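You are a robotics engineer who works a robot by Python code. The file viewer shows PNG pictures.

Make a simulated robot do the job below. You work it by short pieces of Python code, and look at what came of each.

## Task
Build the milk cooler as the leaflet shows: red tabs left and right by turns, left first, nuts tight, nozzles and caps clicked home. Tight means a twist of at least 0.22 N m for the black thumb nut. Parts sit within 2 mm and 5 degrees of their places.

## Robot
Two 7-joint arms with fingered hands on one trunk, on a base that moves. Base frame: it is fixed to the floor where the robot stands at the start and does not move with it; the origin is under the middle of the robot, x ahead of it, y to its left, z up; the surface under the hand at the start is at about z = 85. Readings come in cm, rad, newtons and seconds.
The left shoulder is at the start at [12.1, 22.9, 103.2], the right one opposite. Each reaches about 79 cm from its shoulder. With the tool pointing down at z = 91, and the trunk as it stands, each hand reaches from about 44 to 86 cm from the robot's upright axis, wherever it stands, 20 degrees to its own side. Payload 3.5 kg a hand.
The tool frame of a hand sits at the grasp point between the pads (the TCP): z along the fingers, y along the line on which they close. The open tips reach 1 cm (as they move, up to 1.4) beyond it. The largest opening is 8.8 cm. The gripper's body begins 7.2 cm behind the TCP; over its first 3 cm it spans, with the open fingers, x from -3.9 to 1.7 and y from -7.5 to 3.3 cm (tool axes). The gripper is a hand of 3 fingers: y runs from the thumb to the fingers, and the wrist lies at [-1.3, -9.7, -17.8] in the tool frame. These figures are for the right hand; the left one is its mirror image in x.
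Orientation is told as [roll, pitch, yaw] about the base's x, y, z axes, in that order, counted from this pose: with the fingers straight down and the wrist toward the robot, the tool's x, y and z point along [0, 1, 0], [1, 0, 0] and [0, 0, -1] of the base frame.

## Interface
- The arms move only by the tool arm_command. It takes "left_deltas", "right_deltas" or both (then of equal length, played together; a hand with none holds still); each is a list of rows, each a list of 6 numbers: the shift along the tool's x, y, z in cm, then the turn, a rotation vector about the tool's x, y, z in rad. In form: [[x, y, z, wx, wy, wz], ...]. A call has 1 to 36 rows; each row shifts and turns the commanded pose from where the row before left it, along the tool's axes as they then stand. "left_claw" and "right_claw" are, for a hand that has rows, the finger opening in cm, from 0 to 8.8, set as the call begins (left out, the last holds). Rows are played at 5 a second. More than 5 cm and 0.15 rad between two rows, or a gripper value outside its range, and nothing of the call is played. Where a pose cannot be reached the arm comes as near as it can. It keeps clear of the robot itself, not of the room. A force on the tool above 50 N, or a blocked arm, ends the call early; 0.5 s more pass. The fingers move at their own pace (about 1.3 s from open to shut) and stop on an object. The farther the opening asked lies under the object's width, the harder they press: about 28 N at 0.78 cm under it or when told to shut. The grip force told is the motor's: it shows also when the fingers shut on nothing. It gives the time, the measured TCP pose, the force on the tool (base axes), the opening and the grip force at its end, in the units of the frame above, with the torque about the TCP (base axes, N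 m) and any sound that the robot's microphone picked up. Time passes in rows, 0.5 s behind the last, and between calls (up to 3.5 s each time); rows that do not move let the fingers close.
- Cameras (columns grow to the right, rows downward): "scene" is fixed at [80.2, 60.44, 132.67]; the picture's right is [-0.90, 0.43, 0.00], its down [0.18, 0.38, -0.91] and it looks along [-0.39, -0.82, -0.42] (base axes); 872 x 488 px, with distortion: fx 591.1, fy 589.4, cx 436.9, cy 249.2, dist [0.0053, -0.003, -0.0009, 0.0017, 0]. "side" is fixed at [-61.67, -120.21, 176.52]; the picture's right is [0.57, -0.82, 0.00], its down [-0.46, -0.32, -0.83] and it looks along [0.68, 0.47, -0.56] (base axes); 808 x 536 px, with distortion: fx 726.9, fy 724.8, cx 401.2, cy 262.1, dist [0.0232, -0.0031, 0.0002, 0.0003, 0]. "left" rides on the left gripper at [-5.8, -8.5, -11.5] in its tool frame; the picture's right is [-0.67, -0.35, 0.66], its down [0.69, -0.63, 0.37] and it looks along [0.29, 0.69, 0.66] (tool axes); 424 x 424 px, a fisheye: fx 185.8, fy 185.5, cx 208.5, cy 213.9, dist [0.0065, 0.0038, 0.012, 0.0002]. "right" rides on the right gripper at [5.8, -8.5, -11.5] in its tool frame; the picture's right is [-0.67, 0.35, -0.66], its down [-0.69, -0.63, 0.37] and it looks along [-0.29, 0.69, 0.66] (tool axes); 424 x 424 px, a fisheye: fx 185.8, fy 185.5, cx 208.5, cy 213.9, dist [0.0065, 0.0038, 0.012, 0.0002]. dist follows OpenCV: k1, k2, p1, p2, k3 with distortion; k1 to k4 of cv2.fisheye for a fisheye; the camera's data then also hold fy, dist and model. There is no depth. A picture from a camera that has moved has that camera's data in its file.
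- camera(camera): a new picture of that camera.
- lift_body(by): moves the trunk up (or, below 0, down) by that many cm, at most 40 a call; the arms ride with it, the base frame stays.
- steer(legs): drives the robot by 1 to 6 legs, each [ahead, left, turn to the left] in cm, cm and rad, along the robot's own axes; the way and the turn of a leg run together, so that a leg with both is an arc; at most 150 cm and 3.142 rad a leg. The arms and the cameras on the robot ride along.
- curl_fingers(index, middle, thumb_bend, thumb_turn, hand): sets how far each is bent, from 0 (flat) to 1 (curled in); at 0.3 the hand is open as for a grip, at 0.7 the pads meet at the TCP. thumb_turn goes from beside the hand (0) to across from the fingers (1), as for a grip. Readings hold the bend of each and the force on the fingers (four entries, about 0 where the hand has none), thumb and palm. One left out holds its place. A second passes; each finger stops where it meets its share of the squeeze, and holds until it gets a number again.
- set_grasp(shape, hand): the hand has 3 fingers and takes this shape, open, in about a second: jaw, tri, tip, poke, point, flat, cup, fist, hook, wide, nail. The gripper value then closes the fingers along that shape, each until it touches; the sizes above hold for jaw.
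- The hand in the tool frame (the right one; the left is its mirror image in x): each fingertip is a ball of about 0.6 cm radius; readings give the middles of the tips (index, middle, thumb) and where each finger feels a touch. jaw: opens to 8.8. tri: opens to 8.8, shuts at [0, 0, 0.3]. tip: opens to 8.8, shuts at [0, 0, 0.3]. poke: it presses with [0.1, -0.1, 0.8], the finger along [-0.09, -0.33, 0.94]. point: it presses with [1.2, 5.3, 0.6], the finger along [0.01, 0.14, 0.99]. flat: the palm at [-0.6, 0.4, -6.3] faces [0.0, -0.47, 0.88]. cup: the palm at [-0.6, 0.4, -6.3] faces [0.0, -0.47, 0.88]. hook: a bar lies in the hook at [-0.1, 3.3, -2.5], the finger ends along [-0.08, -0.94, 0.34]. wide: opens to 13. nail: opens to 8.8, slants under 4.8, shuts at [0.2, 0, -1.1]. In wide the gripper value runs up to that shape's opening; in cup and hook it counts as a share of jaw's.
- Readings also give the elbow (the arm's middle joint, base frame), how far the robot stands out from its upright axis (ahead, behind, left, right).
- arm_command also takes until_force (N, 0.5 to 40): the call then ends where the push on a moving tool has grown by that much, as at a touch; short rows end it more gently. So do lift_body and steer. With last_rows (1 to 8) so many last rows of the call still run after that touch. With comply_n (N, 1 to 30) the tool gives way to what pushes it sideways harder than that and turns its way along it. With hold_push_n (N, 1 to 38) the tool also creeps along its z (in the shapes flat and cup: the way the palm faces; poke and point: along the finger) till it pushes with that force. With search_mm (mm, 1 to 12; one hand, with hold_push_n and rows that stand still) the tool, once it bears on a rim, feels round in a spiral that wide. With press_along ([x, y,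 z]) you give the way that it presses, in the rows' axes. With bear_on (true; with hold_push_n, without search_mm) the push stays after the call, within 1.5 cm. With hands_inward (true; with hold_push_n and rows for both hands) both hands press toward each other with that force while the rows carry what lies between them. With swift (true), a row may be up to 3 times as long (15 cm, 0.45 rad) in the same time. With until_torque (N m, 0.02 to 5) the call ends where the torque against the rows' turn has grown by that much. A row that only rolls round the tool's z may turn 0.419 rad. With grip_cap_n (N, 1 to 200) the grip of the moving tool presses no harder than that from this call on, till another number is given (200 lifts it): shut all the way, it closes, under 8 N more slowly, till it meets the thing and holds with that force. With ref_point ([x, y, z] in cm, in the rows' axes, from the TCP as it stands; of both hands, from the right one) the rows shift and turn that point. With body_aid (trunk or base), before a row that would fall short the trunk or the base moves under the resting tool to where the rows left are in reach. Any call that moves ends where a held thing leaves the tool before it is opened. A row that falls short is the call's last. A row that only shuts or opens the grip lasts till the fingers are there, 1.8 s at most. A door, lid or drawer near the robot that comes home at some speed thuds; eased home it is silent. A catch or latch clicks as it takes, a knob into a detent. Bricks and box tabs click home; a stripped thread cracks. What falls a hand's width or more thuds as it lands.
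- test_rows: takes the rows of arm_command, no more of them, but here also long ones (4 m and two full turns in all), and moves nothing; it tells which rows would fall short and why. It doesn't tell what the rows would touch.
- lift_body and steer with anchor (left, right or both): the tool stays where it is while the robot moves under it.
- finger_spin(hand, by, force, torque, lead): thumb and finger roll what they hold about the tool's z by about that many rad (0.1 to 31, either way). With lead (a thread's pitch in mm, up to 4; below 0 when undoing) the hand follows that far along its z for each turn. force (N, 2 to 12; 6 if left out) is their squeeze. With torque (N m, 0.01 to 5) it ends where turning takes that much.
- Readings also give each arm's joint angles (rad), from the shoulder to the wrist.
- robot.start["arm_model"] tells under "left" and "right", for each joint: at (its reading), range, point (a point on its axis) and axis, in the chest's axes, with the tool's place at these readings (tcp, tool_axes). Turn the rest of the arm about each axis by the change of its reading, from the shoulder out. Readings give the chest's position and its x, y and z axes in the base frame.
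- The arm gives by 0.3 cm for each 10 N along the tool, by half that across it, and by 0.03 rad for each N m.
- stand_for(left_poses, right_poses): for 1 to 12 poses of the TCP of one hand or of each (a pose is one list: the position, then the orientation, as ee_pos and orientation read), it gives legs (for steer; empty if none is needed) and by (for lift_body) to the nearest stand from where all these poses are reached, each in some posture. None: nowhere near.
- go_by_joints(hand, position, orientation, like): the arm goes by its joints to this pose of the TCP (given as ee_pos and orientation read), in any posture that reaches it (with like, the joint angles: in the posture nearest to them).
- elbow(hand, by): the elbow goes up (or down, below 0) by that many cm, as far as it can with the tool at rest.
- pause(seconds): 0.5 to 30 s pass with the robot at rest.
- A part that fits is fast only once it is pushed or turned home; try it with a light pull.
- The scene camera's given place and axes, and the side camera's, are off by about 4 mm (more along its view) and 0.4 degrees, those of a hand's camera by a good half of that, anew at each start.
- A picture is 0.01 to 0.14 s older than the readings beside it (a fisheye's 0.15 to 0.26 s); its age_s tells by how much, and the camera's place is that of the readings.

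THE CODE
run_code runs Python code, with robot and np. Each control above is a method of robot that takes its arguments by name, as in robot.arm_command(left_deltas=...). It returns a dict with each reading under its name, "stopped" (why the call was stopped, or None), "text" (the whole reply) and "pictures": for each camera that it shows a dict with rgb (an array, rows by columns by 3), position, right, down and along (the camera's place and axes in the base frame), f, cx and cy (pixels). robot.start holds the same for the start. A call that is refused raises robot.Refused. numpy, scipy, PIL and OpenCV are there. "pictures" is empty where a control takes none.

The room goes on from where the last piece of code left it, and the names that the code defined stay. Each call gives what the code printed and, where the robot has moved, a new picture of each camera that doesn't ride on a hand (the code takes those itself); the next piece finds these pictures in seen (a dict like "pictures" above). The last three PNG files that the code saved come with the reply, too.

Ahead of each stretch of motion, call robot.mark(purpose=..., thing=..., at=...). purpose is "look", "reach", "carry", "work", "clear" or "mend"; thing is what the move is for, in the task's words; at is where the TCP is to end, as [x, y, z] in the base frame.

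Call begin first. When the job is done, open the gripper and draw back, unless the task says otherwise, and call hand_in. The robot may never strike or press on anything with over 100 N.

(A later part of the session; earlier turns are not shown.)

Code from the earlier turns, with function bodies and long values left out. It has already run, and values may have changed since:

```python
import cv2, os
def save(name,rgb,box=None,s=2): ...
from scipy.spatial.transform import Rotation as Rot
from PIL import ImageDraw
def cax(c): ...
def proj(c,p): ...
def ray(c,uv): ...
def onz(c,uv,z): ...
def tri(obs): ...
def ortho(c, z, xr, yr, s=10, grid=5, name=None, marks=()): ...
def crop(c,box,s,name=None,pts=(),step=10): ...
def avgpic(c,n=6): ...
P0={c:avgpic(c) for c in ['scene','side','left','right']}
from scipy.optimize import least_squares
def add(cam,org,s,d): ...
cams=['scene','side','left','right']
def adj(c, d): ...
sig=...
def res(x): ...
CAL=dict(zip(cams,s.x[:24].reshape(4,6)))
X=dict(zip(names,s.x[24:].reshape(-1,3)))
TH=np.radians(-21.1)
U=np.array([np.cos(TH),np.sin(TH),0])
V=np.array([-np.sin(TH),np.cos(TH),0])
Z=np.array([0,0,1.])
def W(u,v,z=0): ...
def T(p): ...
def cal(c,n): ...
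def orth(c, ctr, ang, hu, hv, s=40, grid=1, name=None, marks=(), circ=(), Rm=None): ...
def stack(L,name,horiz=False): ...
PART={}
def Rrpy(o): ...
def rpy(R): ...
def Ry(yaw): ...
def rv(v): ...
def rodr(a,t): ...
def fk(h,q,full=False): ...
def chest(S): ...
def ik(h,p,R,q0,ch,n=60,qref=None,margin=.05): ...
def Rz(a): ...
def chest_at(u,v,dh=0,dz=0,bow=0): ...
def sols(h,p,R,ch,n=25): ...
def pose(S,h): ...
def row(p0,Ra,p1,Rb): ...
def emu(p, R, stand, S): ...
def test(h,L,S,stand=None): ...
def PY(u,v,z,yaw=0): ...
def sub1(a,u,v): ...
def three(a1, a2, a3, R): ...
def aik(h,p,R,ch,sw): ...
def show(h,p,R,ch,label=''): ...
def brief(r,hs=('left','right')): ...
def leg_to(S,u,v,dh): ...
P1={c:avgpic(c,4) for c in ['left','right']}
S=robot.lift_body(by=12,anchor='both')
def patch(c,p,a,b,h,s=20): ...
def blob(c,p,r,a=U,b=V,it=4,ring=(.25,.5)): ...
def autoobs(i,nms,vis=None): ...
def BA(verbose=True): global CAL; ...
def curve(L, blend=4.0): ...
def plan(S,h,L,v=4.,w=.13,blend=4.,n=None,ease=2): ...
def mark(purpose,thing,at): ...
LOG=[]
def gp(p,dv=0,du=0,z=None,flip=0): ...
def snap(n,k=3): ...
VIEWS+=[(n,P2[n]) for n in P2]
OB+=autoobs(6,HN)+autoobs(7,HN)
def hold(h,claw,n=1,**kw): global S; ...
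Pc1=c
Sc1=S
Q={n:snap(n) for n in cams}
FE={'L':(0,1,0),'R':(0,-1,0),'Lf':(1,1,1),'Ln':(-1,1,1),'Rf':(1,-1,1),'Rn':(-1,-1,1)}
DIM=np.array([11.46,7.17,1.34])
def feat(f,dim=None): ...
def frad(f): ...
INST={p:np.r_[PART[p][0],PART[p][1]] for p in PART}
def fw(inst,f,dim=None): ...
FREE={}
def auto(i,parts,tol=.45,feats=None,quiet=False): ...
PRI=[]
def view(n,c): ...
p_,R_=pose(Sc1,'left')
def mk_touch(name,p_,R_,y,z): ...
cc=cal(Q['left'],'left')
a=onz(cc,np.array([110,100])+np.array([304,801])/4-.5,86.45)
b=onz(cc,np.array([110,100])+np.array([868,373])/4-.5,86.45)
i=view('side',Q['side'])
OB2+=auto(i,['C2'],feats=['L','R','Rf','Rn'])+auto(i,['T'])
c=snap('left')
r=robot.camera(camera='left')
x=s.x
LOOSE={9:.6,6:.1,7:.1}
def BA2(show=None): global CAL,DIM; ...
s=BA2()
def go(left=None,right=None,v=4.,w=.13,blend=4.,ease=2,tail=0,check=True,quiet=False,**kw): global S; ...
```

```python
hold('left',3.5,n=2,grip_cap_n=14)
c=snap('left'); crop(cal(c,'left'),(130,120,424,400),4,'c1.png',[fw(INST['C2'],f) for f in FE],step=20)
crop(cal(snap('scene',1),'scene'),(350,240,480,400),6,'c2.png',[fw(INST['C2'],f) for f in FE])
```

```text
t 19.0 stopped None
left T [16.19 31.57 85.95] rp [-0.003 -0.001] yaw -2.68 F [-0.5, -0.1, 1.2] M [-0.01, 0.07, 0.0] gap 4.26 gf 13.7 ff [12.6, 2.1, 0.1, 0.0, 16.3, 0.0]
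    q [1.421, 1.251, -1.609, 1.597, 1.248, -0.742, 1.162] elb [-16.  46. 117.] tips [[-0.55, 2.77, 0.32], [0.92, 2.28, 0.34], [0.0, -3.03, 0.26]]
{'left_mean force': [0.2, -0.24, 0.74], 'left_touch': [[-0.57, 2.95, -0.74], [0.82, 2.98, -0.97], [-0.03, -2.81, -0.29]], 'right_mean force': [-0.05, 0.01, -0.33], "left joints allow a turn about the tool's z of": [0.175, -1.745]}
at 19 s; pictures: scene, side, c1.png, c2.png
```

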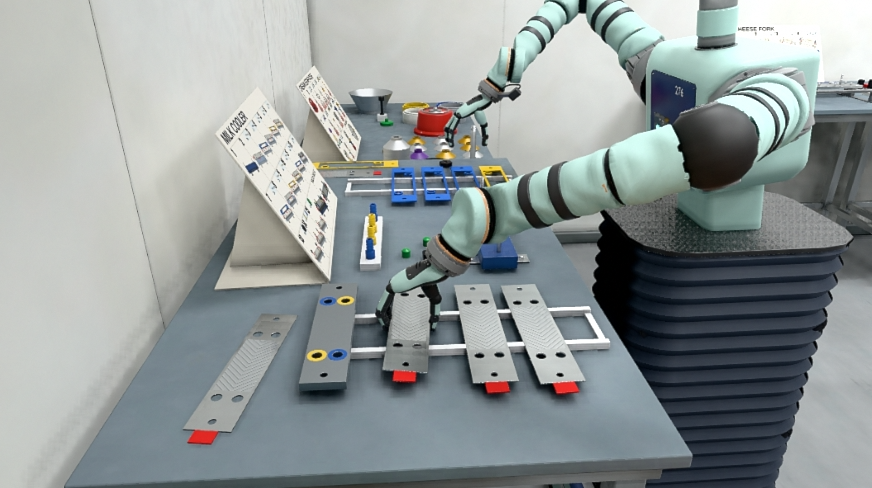

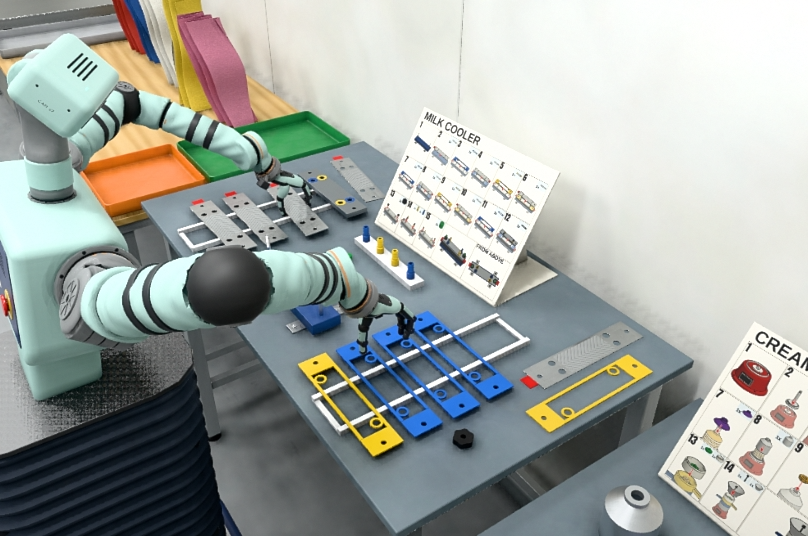

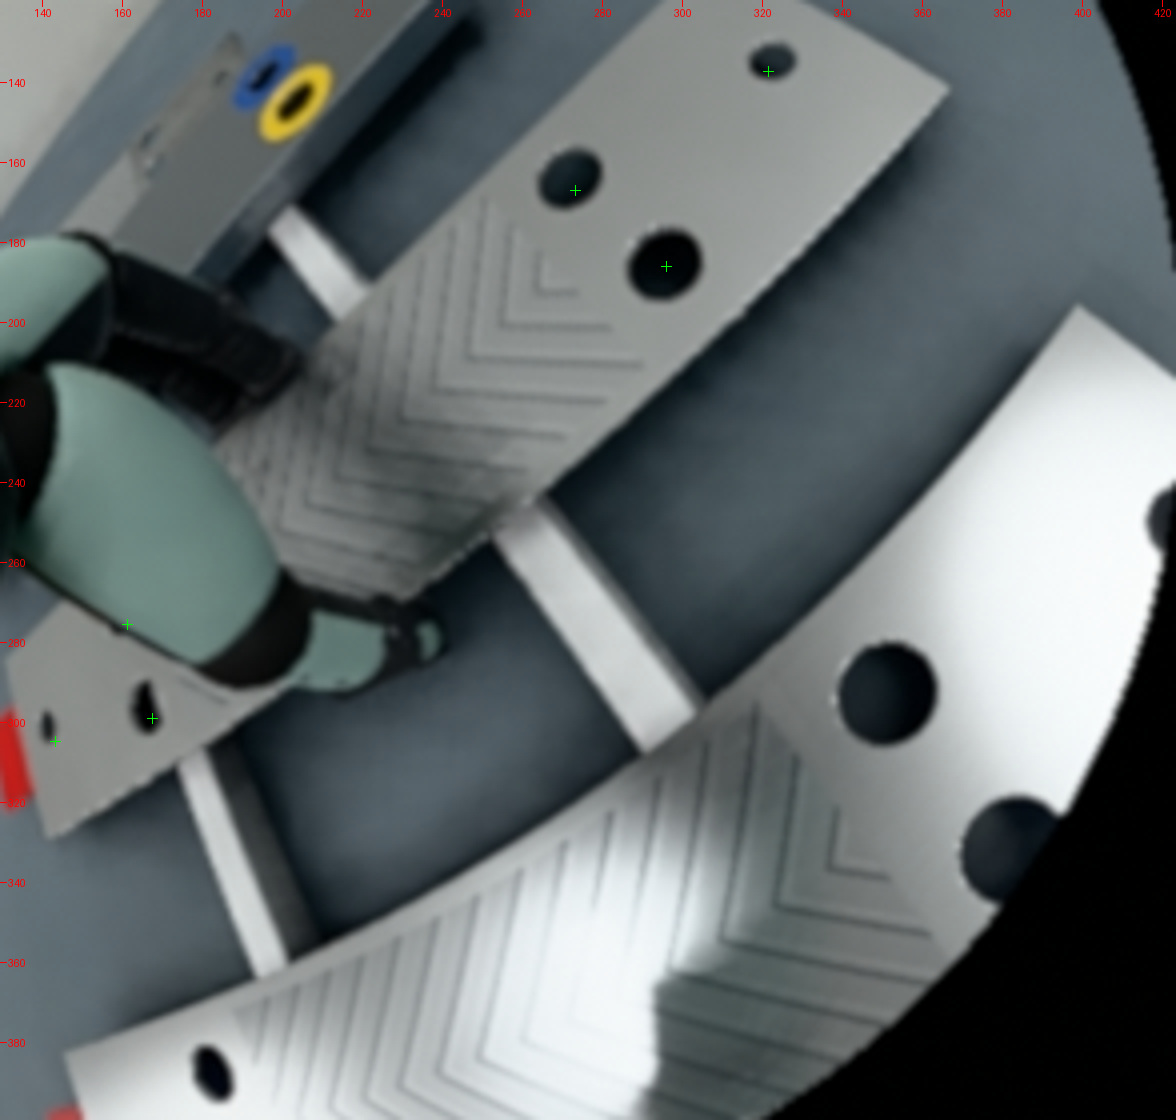

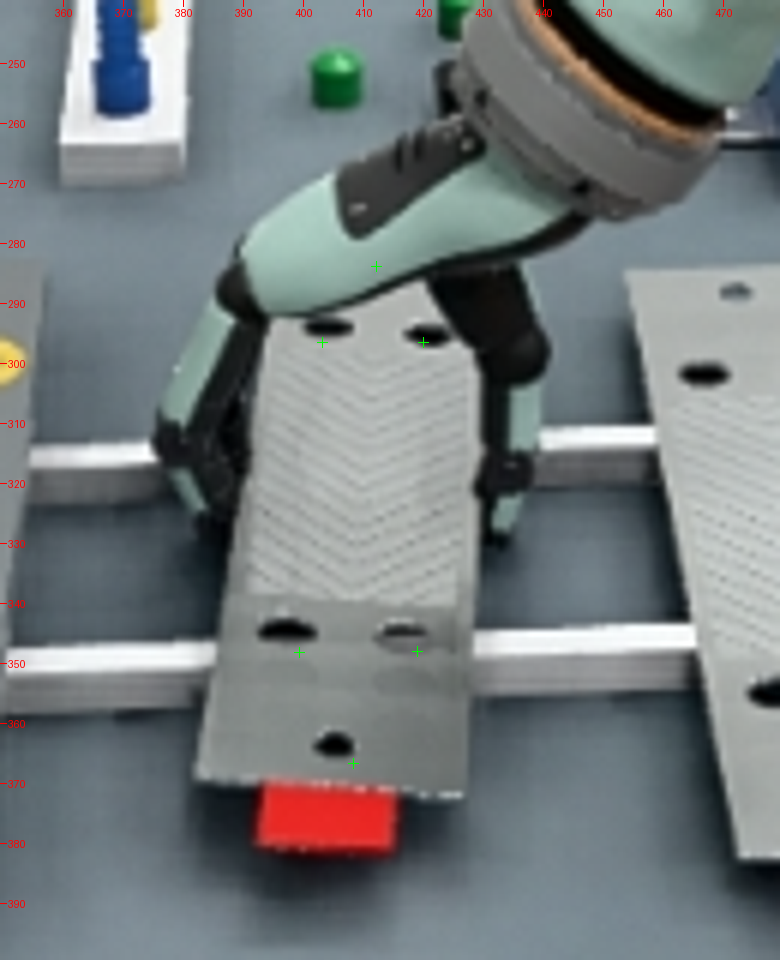

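```python
def Rtilt(yaw,roll=0,pitch=0): return Ry(TH+np.radians(yaw))@rv([np.radians(roll),0,0])@rv([0,np.radians(pitch),0])
mark('carry','first plate',W(0,.5,96))
p,R=pose(S,'left')
Rt=Rtilt(1.0,4.5)
print(Rt@np.array([0,5.76,-.5]))
go(left=[(p+11*Z,R),(W(0,3,98),Rt),(W(0,.5,96.0),Rt)],v=3.,blend=[6,3],ease=4,tail=1)
Q={n:snap(n) for n in cams}
crop(cal(Q['left'],'left'),(110,100,424,400),4,'c1.png',step=20)
crop(cal(Q['right'],'right'),(0,20,140,190),6,'c2.png')
stack([crop(Q['scene'],(440,150,560,280),7),crop(Q['side'],(230,200,360,340),6)],'c3.png',True)
```

```text
[ 5.429 -1.987  0.047]
rows 19
t 23.7 stopped None
left T [ 0.05  0.62 95.88] rp [0.002 0.071] yaw 0.93 F [-0.2, 0.3, -3.4] M [0.02, -0.01, -0.01] gap 4.13 gf 14.4 ff [13.3, 1.7, 0.1, 0.0, 14.6, 0.0]
    q [1.96, 0.691, -1.669, 2.077, 1.606, -1.569, 2.389] elb [ -8.  28. 125.] tips [[-0.55, 2.77, 0.32], [0.92, 2.28, 0.34], [-0.08, -2.85, 0.22]]
{'left_touch': [[-0.64, 2.99, -0.9], [0.87, 3.04, -0.97], [-0.08, -2.8, -0.58]], "left joints allow a turn about the tool's z of": [2.793, -1.047]}
at 24 s; pictures: scene, side, c1.png, c2.png, c3.png
```

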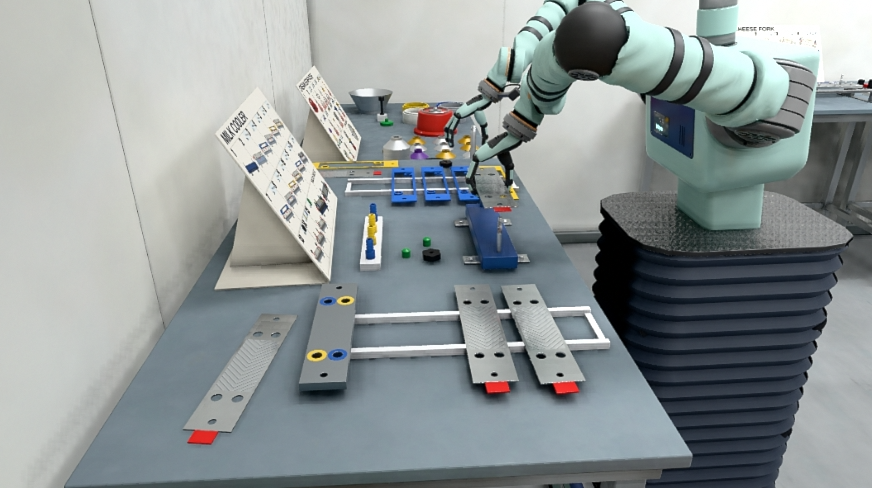

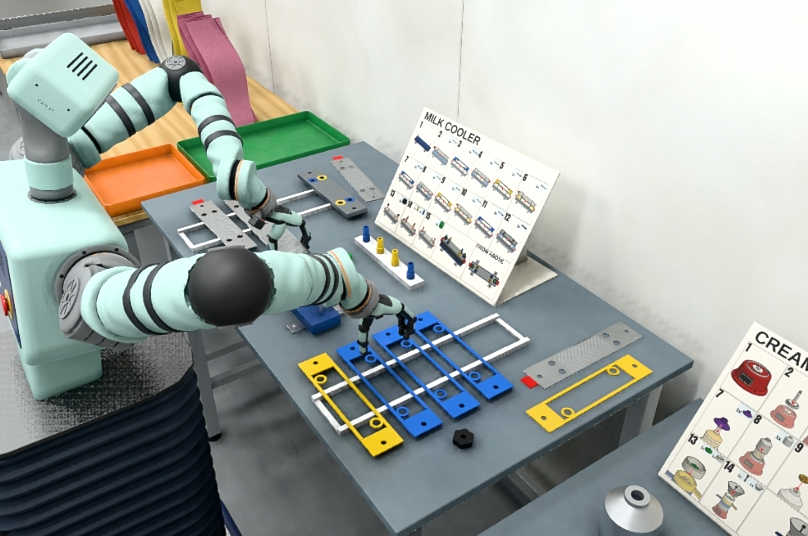

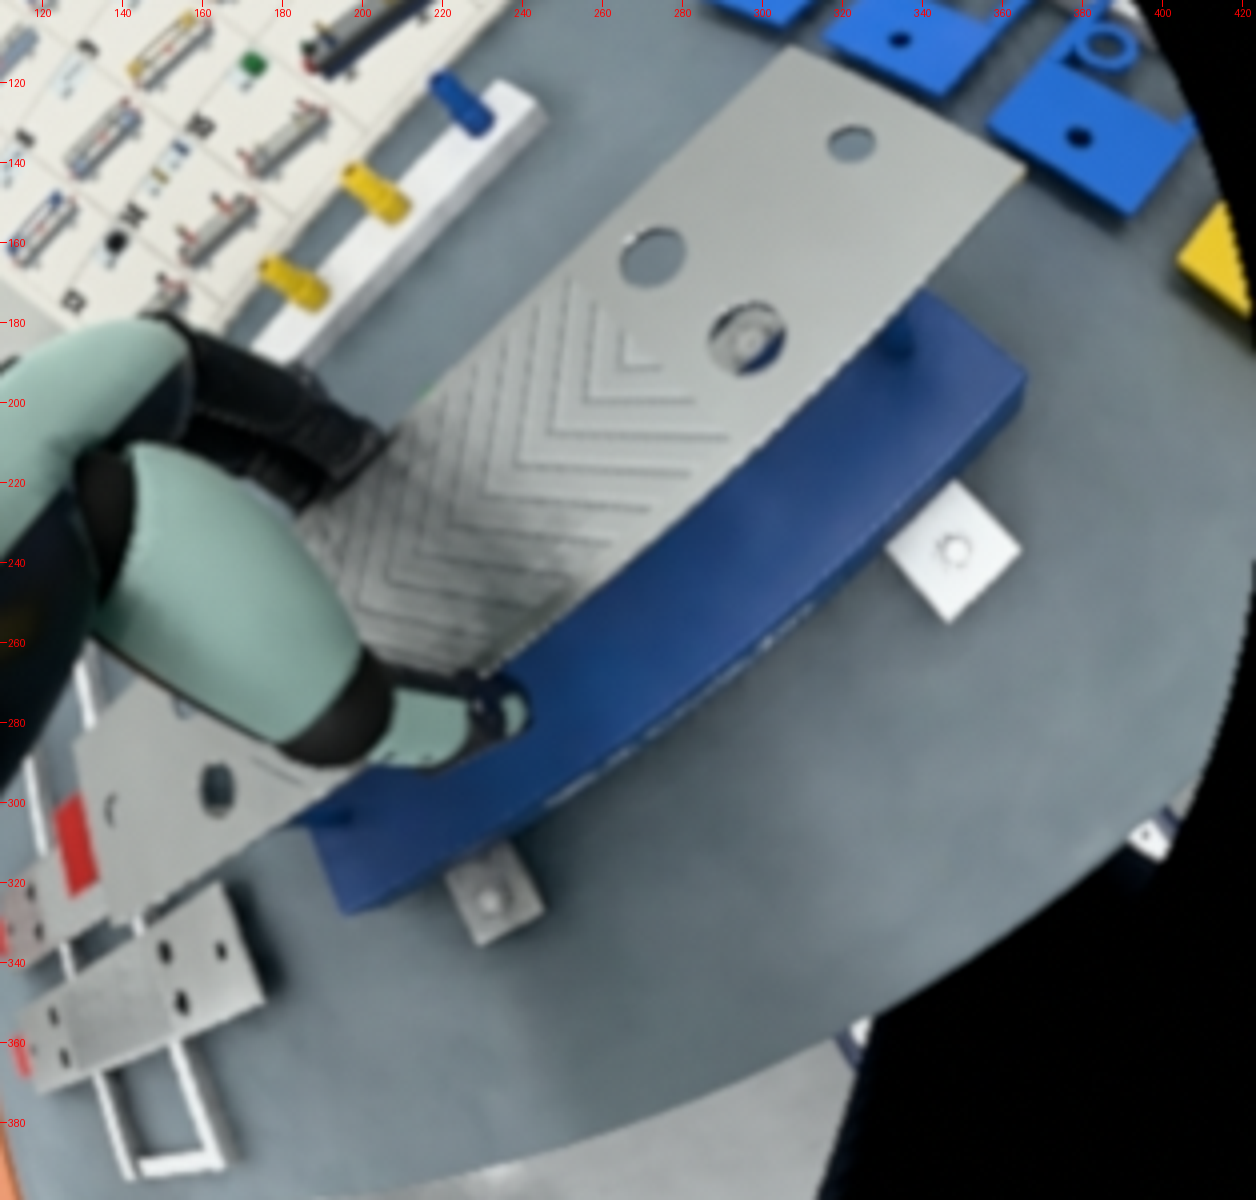

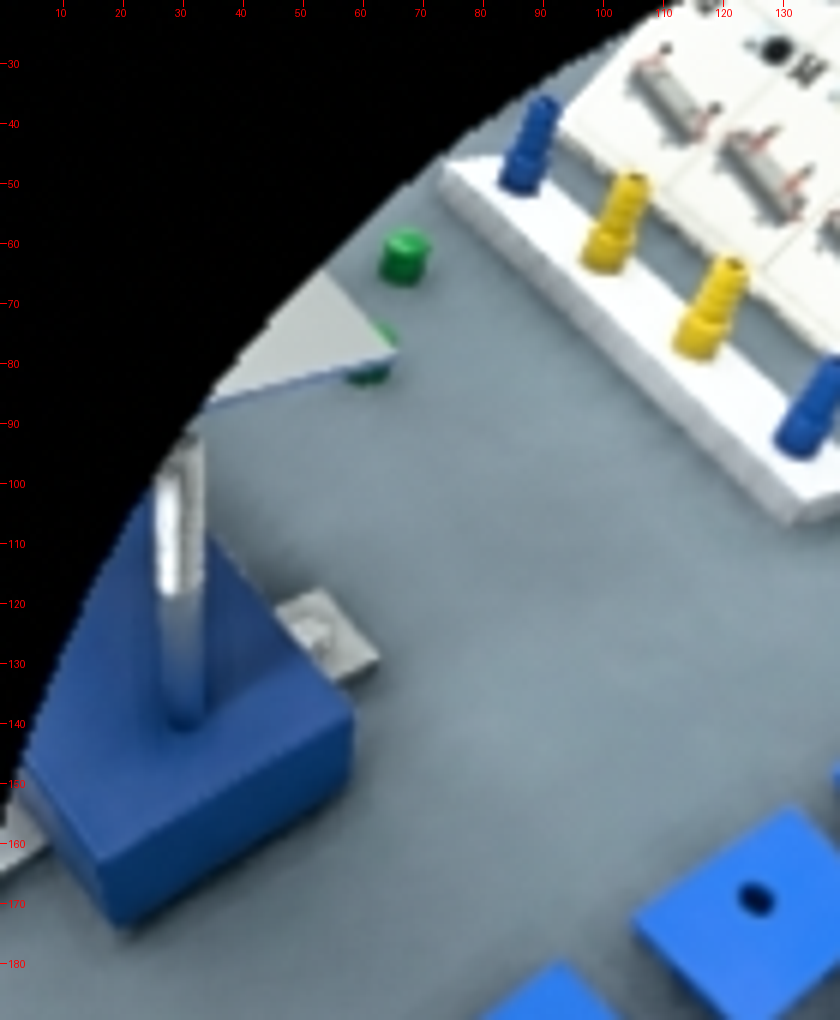

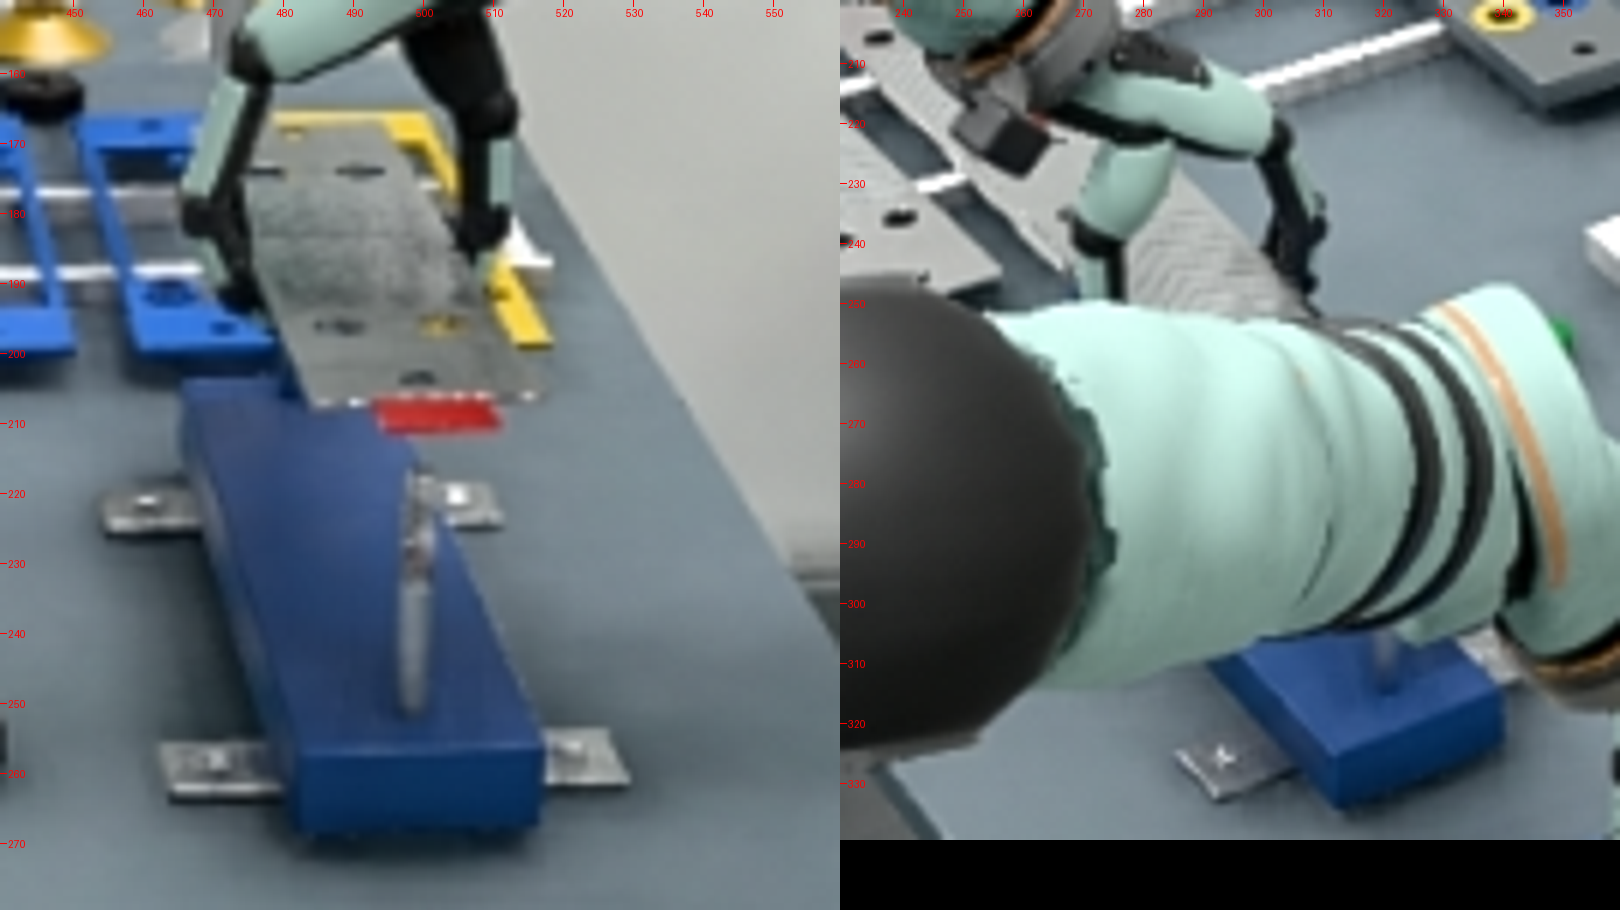

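```python
from scipy.ndimage import map_coordinates, gaussian_filter1d
def edge_find(c,Pw,Tw,rng_px=3.,minc=12):
    uv=proj(c,Pw); t=proj(c,Pw+.02*Tw)-uv; t/=np.linalg.norm(t,axis=1,keepdims=True); n=np.c_[-t[:,1],t[:,0]]
    k=np.arange(-rng_px-1.5,rng_px+1.51,.25); im=c['rgb'].astype(np.float32); pr=0
    for o in (-.8,0,.8):
        q=(uv[:,None]+k[None,:,None]*n[:,None]+o*t[:,None]).astype(np.float32)
        pr=pr+cv2.remap(im,q[...,0],q[...,1],cv2.INTER_CUBIC)/3
    g=np.linalg.norm(gaussian_filter1d(pr,2.2,axis=1,order=1,mode='nearest'),axis=-1)*4
    gw=g*np.exp(-.5*(k/(rng_px*1.2))**2); gw[:,np.abs(k)>rng_px]=0; j=gw.argmax(1); ar=np.arange(len(j))
    for _ in range(3):
        j=np.clip(j+(g[ar,j+1]>g[ar,j])-1*(g[ar,j-1]>g[ar,j]),1,len(k)-2)
    a,b,d=g[ar,j-1],g[ar,j],g[ar,j+1]; off=k[j]+.25*np.clip(.5*(a-d)/(a-2*b+d-1e-9),-1,1)
    ok=(b>minc)&(np.abs(off)<rng_px)&(b>=a)&(b>=d)
    H,Wd=im.shape[:2]; ok&=(uv[:,0]>4)&(uv[:,0]<Wd-5)&(uv[:,1]>4)&(uv[:,1]<H-5)
    if c['model']=='fisheye': ok&=np.hypot(uv[:,0]-211.5,uv[:,1]-211.5)<205
    return uv+off[:,None]*n,n,ok,b
def seg(a,b,step=.5):
    a=np.array(a,float);b=np.array(b,float); n=max(2,int(np.linalg.norm(b-a)/step)); t=(np.arange(n)+.5)/n
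    return a+t[:,None]*(b-a),np.tile((b-a)/np.linalg.norm(b-a),(n,1))
def circ(c,r,n=12):
    k=np.arange(n)*2*np.pi/n; return np.array(c,float)+r*np.c_[np.cos(k),np.sin(k),0*k],np.c_[-np.sin(k),np.cos(k),0*k]
def cat(L): return np.concatenate([l[0] for l in L]),np.concatenate([l[1] for l in L])
def overlay(c,box,s,Ps,name=None,pts2=(),gam=1,step=20):
    e=dict(c); e['rgb']=(255*(c['rgb']/255.)**gam).astype(np.uint8); im=crop(e,box,s,step=step); D=ImageDraw.Draw(im,'RGBA')
    for u,v in (proj(c,Ps) if len(Ps) else []):
        u=(u-box[0]+.5)*s; v=(v-box[1]+.5)*s; D.ellipse([u-1,v-1,u+1,v+1],fill=(0,255,0,255))
    for u,v in pts2:
        u=(u-box[0]+.5)*s; v=(v-box[1]+.5)*s; D.ellipse([u-1,v-1,u+1,v+1],fill=(255,0,0,255))
    if name: im.save(name)
    return im
def boxof(c,Ps,m=8):
    uv=proj(c,Ps); return (int(uv[:,0].min()-m),int(uv[:,1].min()-m),int(uv[:,0].max()+m),int(uv[:,1].max()+m))
BASE=np.r_[W(0.1,0,87.8),TH]
def studpts(B,sg,top=6.6):
    c=B[:3]+Rz(B[3])@np.array([0,sg*DIM[0],0]); return np.concatenate([circ(c,.3,12)[0],circ(c+top*Z,.3,12)[0],seg(c,c+top*Z,.5)[0]])
def basepts(B,a=3.1,b=13.4):
    return B[:3]+cat([seg((a,b,0),(a,-b,0)),seg((-a,b,0),(-a,-b,0)),seg((a,b,0),(-a,b,0)),seg((a,-b,0),(-a,-b,0))])[0]@Rz(B[3]).T
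L=[]
for n,c,sg in [('scene',P0['scene'],1),('scene',P0['scene'],-1),('right',P0['right'],1),('right',P0['right'],-1),('left',P0['left'],1),('left',P1['left'],-1),('right',P1['right'],-1),('right',Q['right'],-1)]:
    cc=cal(c,n); pp=studpts(BASE,sg); bx=boxof(cc,pp,7); L.append(overlay(cc,bx,min(500/(bx[3]-bx[1]),400/(bx[2]-bx[0])),pp,step=10))
stack([stack(L[:4],'t.png',True),stack(L[4:],'t.png',True)],'c1.png'); os.remove('t.png')
cc=cal(Q['left'],'left'); overlay(cc,(170,150,390,350),5,np.concatenate([basepts(BASE),studpts(BASE,1),studpts(BASE,-1)]),'c2.png',gam=.6)
cc=cal(P0['right'],'right'); overlay(cc,(0,200,120,380),6,np.concatenate([basepts(BASE)]),'c3.png')
```

```text
at 24 s; pictures: c1.png, c2.png, c3.png
```

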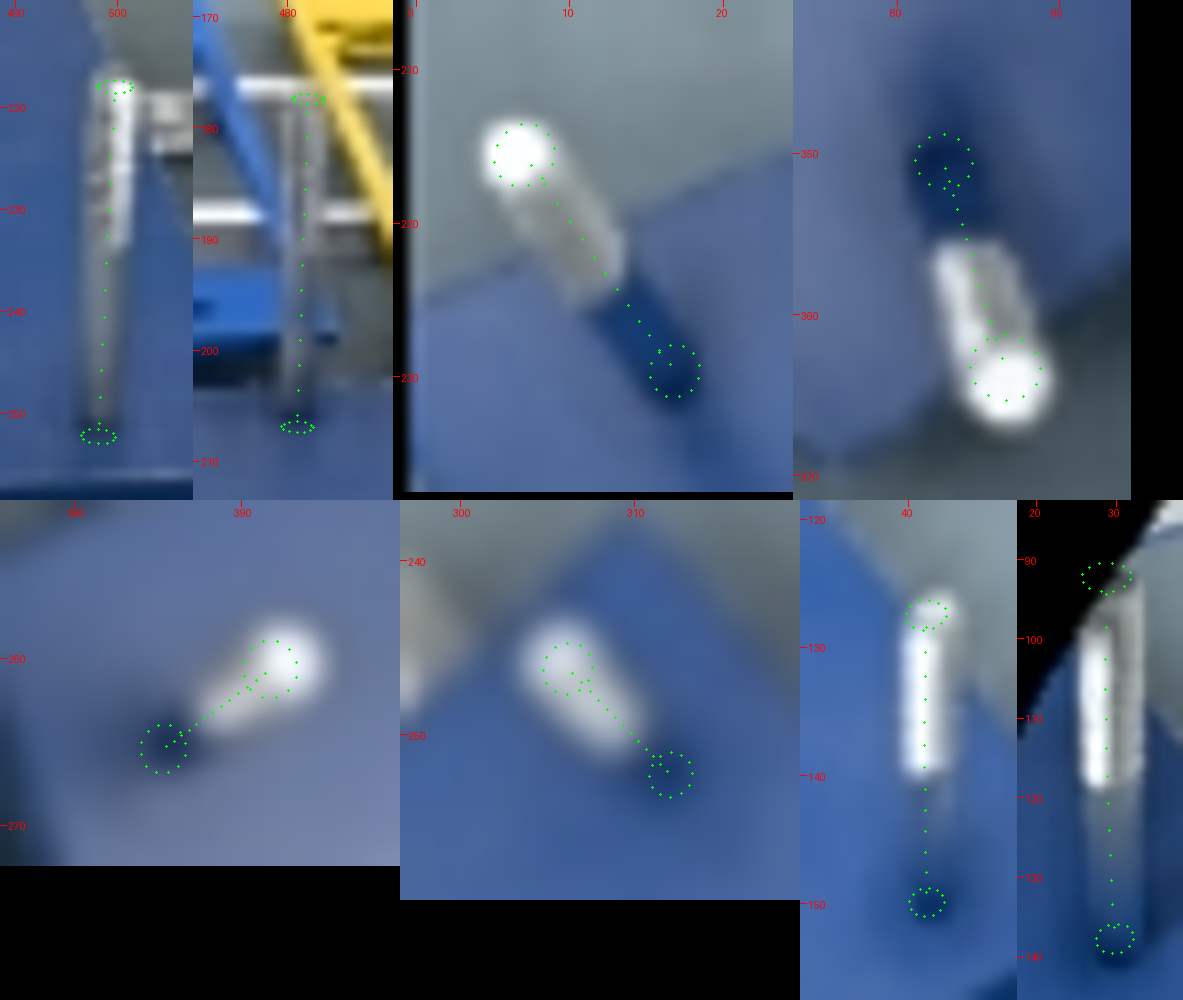

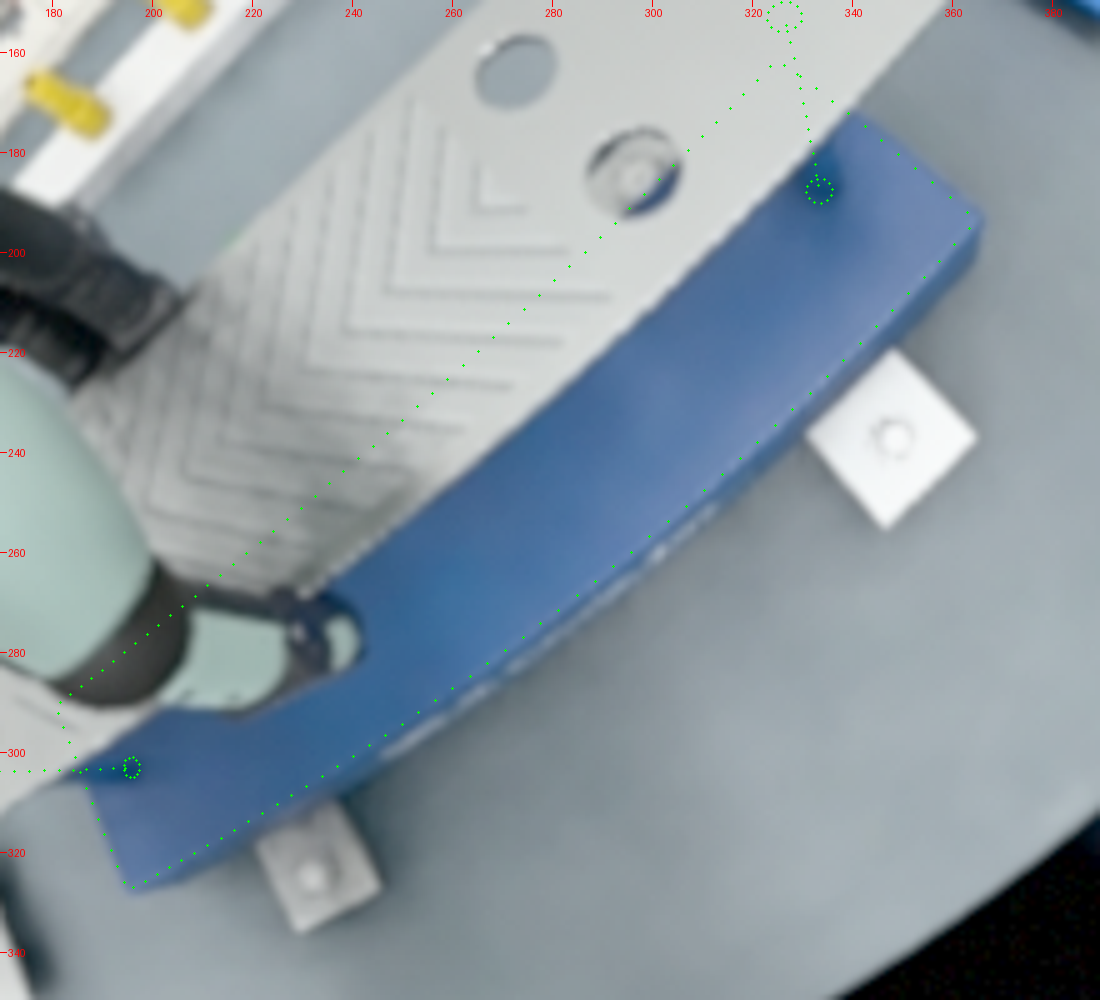

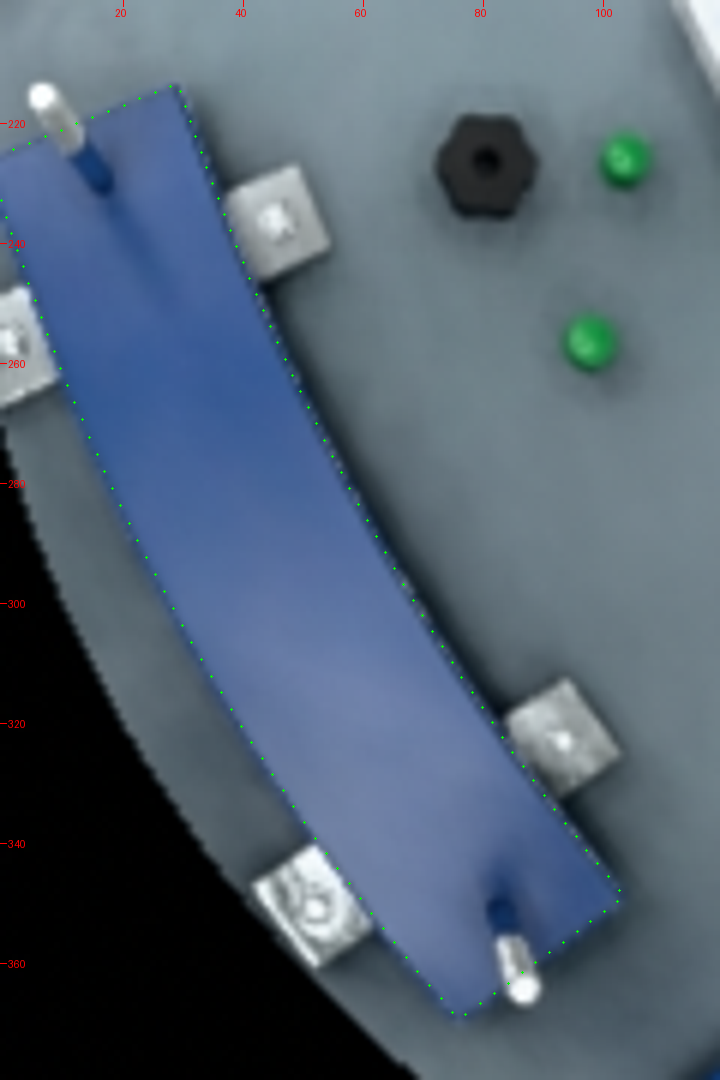

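```python
INST['St']=np.r_[W(.1,0,94.75),TH]
OB2+=[(3,'St','L',np.array([6.69,215.45]),.25),(3,'St','R',np.array([87.0,364.3]),.25),(2,'St','L',np.array([392.6,260.2]),.25),(4,'St','R',np.array([305.8,245.4]),.25),(0,'St','L',np.array([499.6,216.5]),.35),(5,'St','R',np.array([42.1,126.3]),.4)]
iq=view('left',Q['left']); OB2+=auto(iq,['G1','G2'],feats=['L'])+auto(iq,['A'],feats=['R','Rf','Rn'])
OB2+=[(iq,'bLN',None,np.array([110,100])+np.array([491,901])/4-.5,.5),(iq,'bRN',None,np.array([110,100])+np.array([956,551])/4-.5,.5)]
i=view('right',Q['right']); OB2+=auto(i,['G1','G2','G3','Y1'])
s=BA2(['St','A','B','G1','G2','G3','Y1']); print({n:T(FREE[n]).round(2) for n in FREE})
PW,PL=2.89,13.1
def plate_model(kind='P',tab=1):
    L=[seg((PW,PL,0),(PW,-PL,0)),seg((-PW,PL,0),(-PW,-PL,0))]
    for e in (1,-1):
        if kind=='P' and e==tab: L+=[seg((PW,e*PL,0),(1.7,e*PL,0),.3),seg((-PW,e*PL,0),(-1.7,e*PL,0),.3)]
        else: L.append(seg((PW,e*PL,0),(-PW,e*PL,0),.3))
        L.append(circ((0,e*DIM[0],0),.46,14))
        if kind in 'PT': L+=[circ((k*DIM[2],e*DIM[1],0),.68,14) for k in (1,-1)]
        if kind=='G': L+=[seg((2.2,e*8.9,0),(-2.2,e*8.9,0),.4),seg((e*2.2,5.5,0),(e*2.2,-5.5,0))]
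    return cat(L)
def handmask(c):
    # hand pixels in a hand camera: mint or near-black, joined with the hand's body
    im=cv2.GaussianBlur(c['rgb'],(0,0),.8).astype(float); r,g,b=im[...,0],im[...,1],im[...,2]
    m=(((g-r)>.12*g)&(g>=b-2)&((g-r)<.5*g))|(im.max(-1)<38)
    return m
def fit(views,p0,Rm0,model,it=5,prior=None,rng0=4.,name=None,masks=None):
    # views: list of (calibrated camera, weight, keep(points_local, uv)->mask); pose: centre p, columns a,b,n
    Pl,Tl=model; p=np.array(p0,float); Rm=Rm0.copy()
    for k in range(it):
        E=[]
        for c,w,keep in views:
            Pw=p+Pl@Rm.T; e,n,ok,g=edge_find(c,Pw,Tl@Rm.T,max(1.5,rng0*.7**k) if c['model']=='fisheye' else max(1.2,rng0*.5*.7**k))
            if keep is not None: ok&=keep(Pl,proj(c,Pw))
            E.append((c,w,Pl[ok],e[ok],n[ok]))
        def res(x):
            Rn=Rm@rv(x[3:]); r=[w*((proj(c,p+x[:3]+Q_@Rn.T)-e)*n).sum(1)/.3 for c,w,Q_,e,n in E]
            if prior is not None: r.append(prior(p+x[:3],Rn))
            return np.concatenate(r)
        s=least_squares(res,np.zeros(6),loss='cauchy',f_scale=1.5); p=p+s.x[:3]; Rm=Rm@rv(s.x[3:])
    if name:
        L=[]
        for c,w,Q_,e,n in E:
            Pw=p+Pl@Rm.T; bx=boxof(c,Pw,8); bx=(max(bx[0],0),max(bx[1],0),min(bx[2],c['rgb'].shape[1]),min(bx[3],c['rgb'].shape[0])); L.append(overlay(c,bx,min(900/(bx[3]-bx[1]),(1000 if c['model']=='fisheye' else 500)/(bx[2]-bx[0])),Pw,pts2=e,gam=.8))
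        stack(L,name,True)
    return p,Rm,np.median(np.abs(s.fun))*.3,[len(e[2]) for e in E]
def desc(p,Rm):
    hl,hr=T(p+DIM[0]*Rm[:,1]),T(p-DIM[0]*Rm[:,1]); e=Rot.from_matrix(Rz(-TH)@Rm).as_euler('ZXY',degrees=True)
    print('centre',T(p),'holes',hl,hr,'yaw %.2f  left-up %.2f  far-down %.2f'%tuple(e))
def keep_hand(h):
    sgn=1 if h=='left' else -1
    def f(Pl,uv):
        # drop the stretch hidden by thumb and fingers; Pl: across, along
        a,b=Pl[:,0],sgn*Pl[:,1]
        return ~(((a>2)&(b>-2.2)&(b<12.5))|((a<-2)&(b>-1.2)&(b<5.5))|((a>0)&(b>5)&(b<9)))
    return f
def keep_scene(Pl,uv): return ~((np.abs(Pl[:,0])>2)&(Pl[:,1]<3))
def touch_prior(S,h,w=1.):
    p,R=pose(S,h); ts=[p+R@np.array(t) for t in S.get(h+'_touch',[]) if t is not None]
    def f(c,Rm):
        q=(np.array(ts)-c)@Rm
        return w*np.r_[q[:,2]/.08,(np.abs(q[:,0])-PW)/.06]
    return f if ts else None
def guess(S,h,dv,z=-.75,roll=-3.3):
    p,R=pose(S,h); Rm=R@rv([np.radians(roll),0,0])@np.array([[0,1,0],[1,0,0],[0,0,-1.]]).T
    return p+R@np.array([-dv,.1,z]),Rm
p0,Rm0=guess(S,'left',.5); desc(p0,Rm0)
for vs in ([(cal(Q['left'],'left'),1,keep_hand('left'))],[(cal(Q['left'],'left'),1,keep_hand('left')),(cal(Q['scene'],'scene'),1,keep_scene)]):
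    p1,Rm1,err,n=fit(vs,p0,Rm0,plate_model(),name='c1.png',prior=touch_prior(S,'left')); desc(p1,Rm1); print(err,n)
```

```text
left ['G1_L', 'G2_L']
left ['A_R', 'A_Rf', 'A_Rn']
right ['G1_L', 'G1_R', 'G2_L', 'G3_L', 'Y1_L', 'Y1_R']
A [-2.013 33.987 86.298] 1.83
B [ 5.976 33.354 86.296] -0.06
G1 [  0.803 -33.57   86.423] -0.07
G2 [  8.625 -33.773  86.423] -0.04
G3 [ 16.372 -33.553  86.423] -0.07
Y1 [ -6.917 -33.261  86.42 ] -0.07
St [ 0.096 -0.122 94.654] -0.0
rms 0.74 [11.481  7.196  1.343] view shifts [0.   0.   0.02 0.07 0.1  0.03 0.12 0.16 0.05 0.69 0.   0.   0.1  0.11]
scene [-0.233  0.031  0.044] [-0.055 -5.007 -1.656] +- [0.109 0.072 0.155]
side [0.105 0.311 0.411] [-1.924  0.147 -2.372] +- [0.156 0.127 0.183]
left [ 0.138 -0.003  0.159] [-4.5    1.634 -0.878] +- [0.085 0.079 0.063]
right [0.273 0.104 0.029] [-0.401 -2.414 -1.156] +- [0.082 0.098 0.066]
{'nut1': array([11.86,  7.66, 86.51]), 'bLF': array([ 4.67,  8.83, 85.58]), 'bLN': array([-4.65,  8.91, 85.55]), 'n1': array([23.04,  8.92, 89.97]), 'n2': array([23.06,  2.96, 89.94]), 'bRF': array([ 4.69, -9.11, 85.63]), 'bRN': array([-4.72, -9.12, 85.6 ]), 'n3': array([23.01, -3.07, 90.05]), 'n4': array([23.  , -9.03, 89.99]), 'nut2': array([  4.5 , -50.86,  86.47])}
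centre [ 0.211  0.121 96.62 ] holes [ 0.026 11.6   96.643] [  0.396 -11.359  96.597] yaw 0.92  left-up 0.11  far-down 0.77
centre [ 0.164 -0.118 96.743] holes [ 0.118 11.358 97.101] [  0.21  -11.593  96.385] yaw 0.23  left-up 1.79  far-down -0.69
0.2580277444919328 [150]
centre [ 0.201 -0.099 96.695] holes [ 0.205 11.379 96.981] [  0.196 -11.576  96.409] yaw -0.02  left-up 1.43  far-down -0.50
0.29039534213291535 [148, 117]
at 24 s; pictures: c1.png
```

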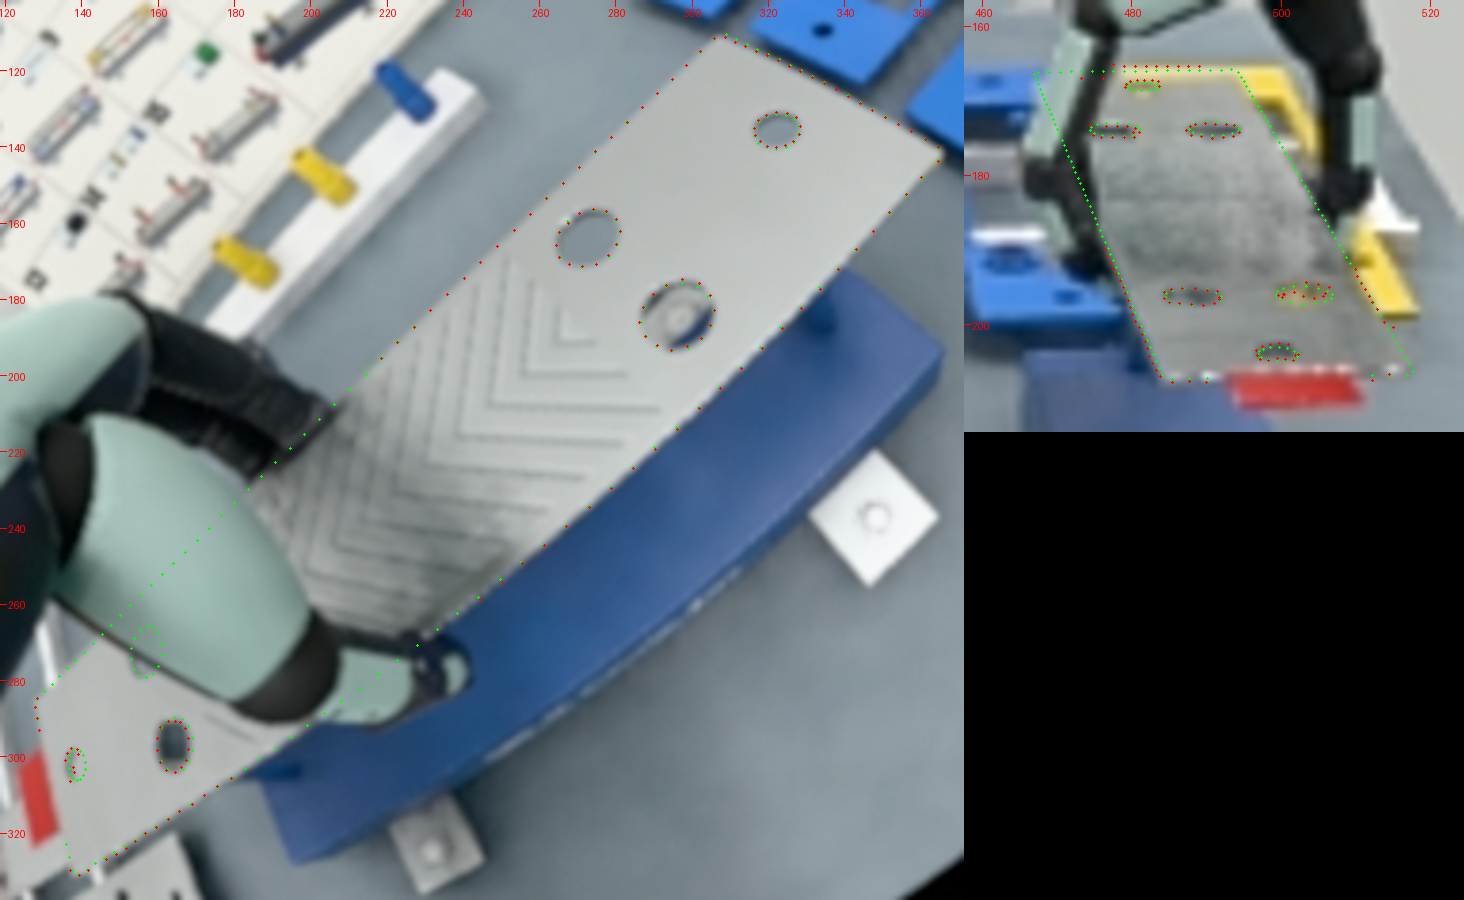

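```python
cl=adj(Q['left'],CAL['left']+s.N[iq]); print(s.N[iq])
p1,Rm1,err,n=fit([(cl,1,keep_hand('left')),(cal(Q['scene'],'scene'),1,keep_scene)],p1,Rm1,plate_model(),prior=touch_prior(S,'left',.7)); desc(p1,Rm1); print(err,n)
def target(S,h,p1,Rm1,z,flip=False,du=0,dv=0,dyaw=0):
    # TCP pose that puts the held part level on the stud line with its middle at height z
    p,R=pose(S,h); Rg=Rz(INST['St'][3]+np.radians(dyaw)+(np.pi if flip else 0)); A=Rg@Rm1.T; c=np.r_[INST['St'][:2],z]+du*U+dv*V
    return c+A@(p-p1),A@R
tg=lambda z: target(S,'left',p1,Rm1,z)
print(T(tg(95.6)[0]),np.degrees(rpy(tg(95.6)[1])))
held=(S,p1,Rm1)
mark('carry','first plate',tg(93.3)[0])
go(left=[tg(95.7),tg(93.3)],v=.5,blend=.3,ease=1,until_force=3,tail=1)
```

```text
[0.019 0.003 0.095 0.001 0.001 0.   ]
centre [ 0.222 -0.097 96.671] holes [ 0.217 11.379 96.979] [  0.226 -11.574  96.362] yaw 0.02  left-up 1.54  far-down -0.36
0.2598183603973015 [150, 118]
[-0.08   0.574 94.791] [ -1.425   4.452 -20.305]
rows 8
t 25.5 stopped stopped in row 7 (left hand): the force on the tool changed by as much as was asked; the commanded pose now lies on the row's line, as far along as the tool got
left T [-0.02  0.57 93.79] rp [-0.021  0.08 ] yaw 0.82 F [1.0, 0.1, -2.1] M [-0.03, 0.03, -0.01] gap 3.92 gf 14.1 ff [12.5, 2.0, 0.0, 0.0, 14.2, 0.1]
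    q [1.909, 0.681, -1.684, 2.079, 1.534, -1.546, 2.414] elb [ -7.  29. 124.] tips [[-0.47, 2.71, 0.31], [0.92, 2.28, 0.34], [0.06, -2.59, 0.16]]
{'left_touch': [[-0.62, 2.89, -1.04], [0.82, 2.92, -0.99], [-0.02, -2.82, -1.18]], "left joints allow a turn about the tool's z of": [2.793, -1.047], 'stopped in row 7 (left hand)': "the force on the tool changed by as much as was asked; the commanded pose now lies on the row's line, as far along as the tool got"}
at 26 s; pictures: scene, side
```

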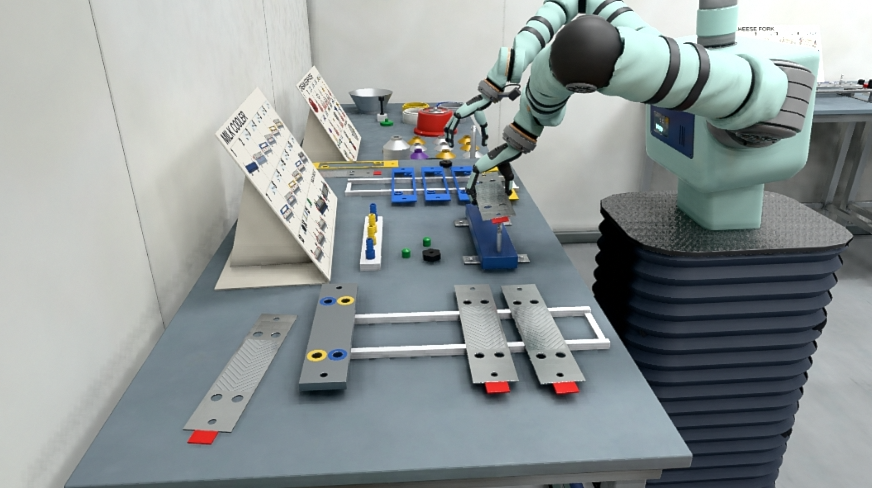

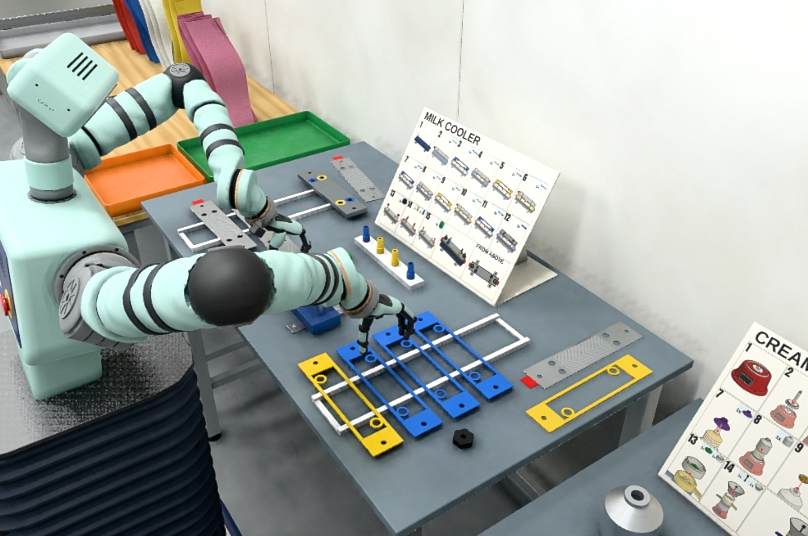

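```python
Q={n:snap(n) for n in cams}
cl=cal(Q['left'],'left')
p0,Rm0=guess(S,'left',.7,-1.08,1.5); 
p1,Rm1,err,n=fit([(cl,1,keep_hand('left')),(cal(Q['scene'],'scene'),1,keep_scene)],p0,Rm0,plate_model(),prior=touch_prior(S,'left',.7),name='c1.png',rng0=5,it=7); desc(p1,Rm1); print(err,n)
tips=np.concatenate([circ(fw(INST['St'],f),.25)[0] for f in 'LR'])
stack([overlay(cl,(300,115,345,160),14,tips,gam=.8,step=10),overlay(cl,(115,280,160,325),14,tips,gam=.8,step=10)],'c2.png',True)
stack([crop(Q['scene'],(460,160,540,240),10),crop(Q['right'],(5,60,85,140),10)],'c3.png',True)
```

```text
centre [ 0.167 -0.094 95.026] holes [ 0.491 11.381 95.195] [ -0.158 -11.569  94.857] yaw -1.62  left-up 0.84  far-down 7.60
0.24522469704186584 [152, 132]
at 26 s; pictures: c1.png, c2.png, c3.png
```

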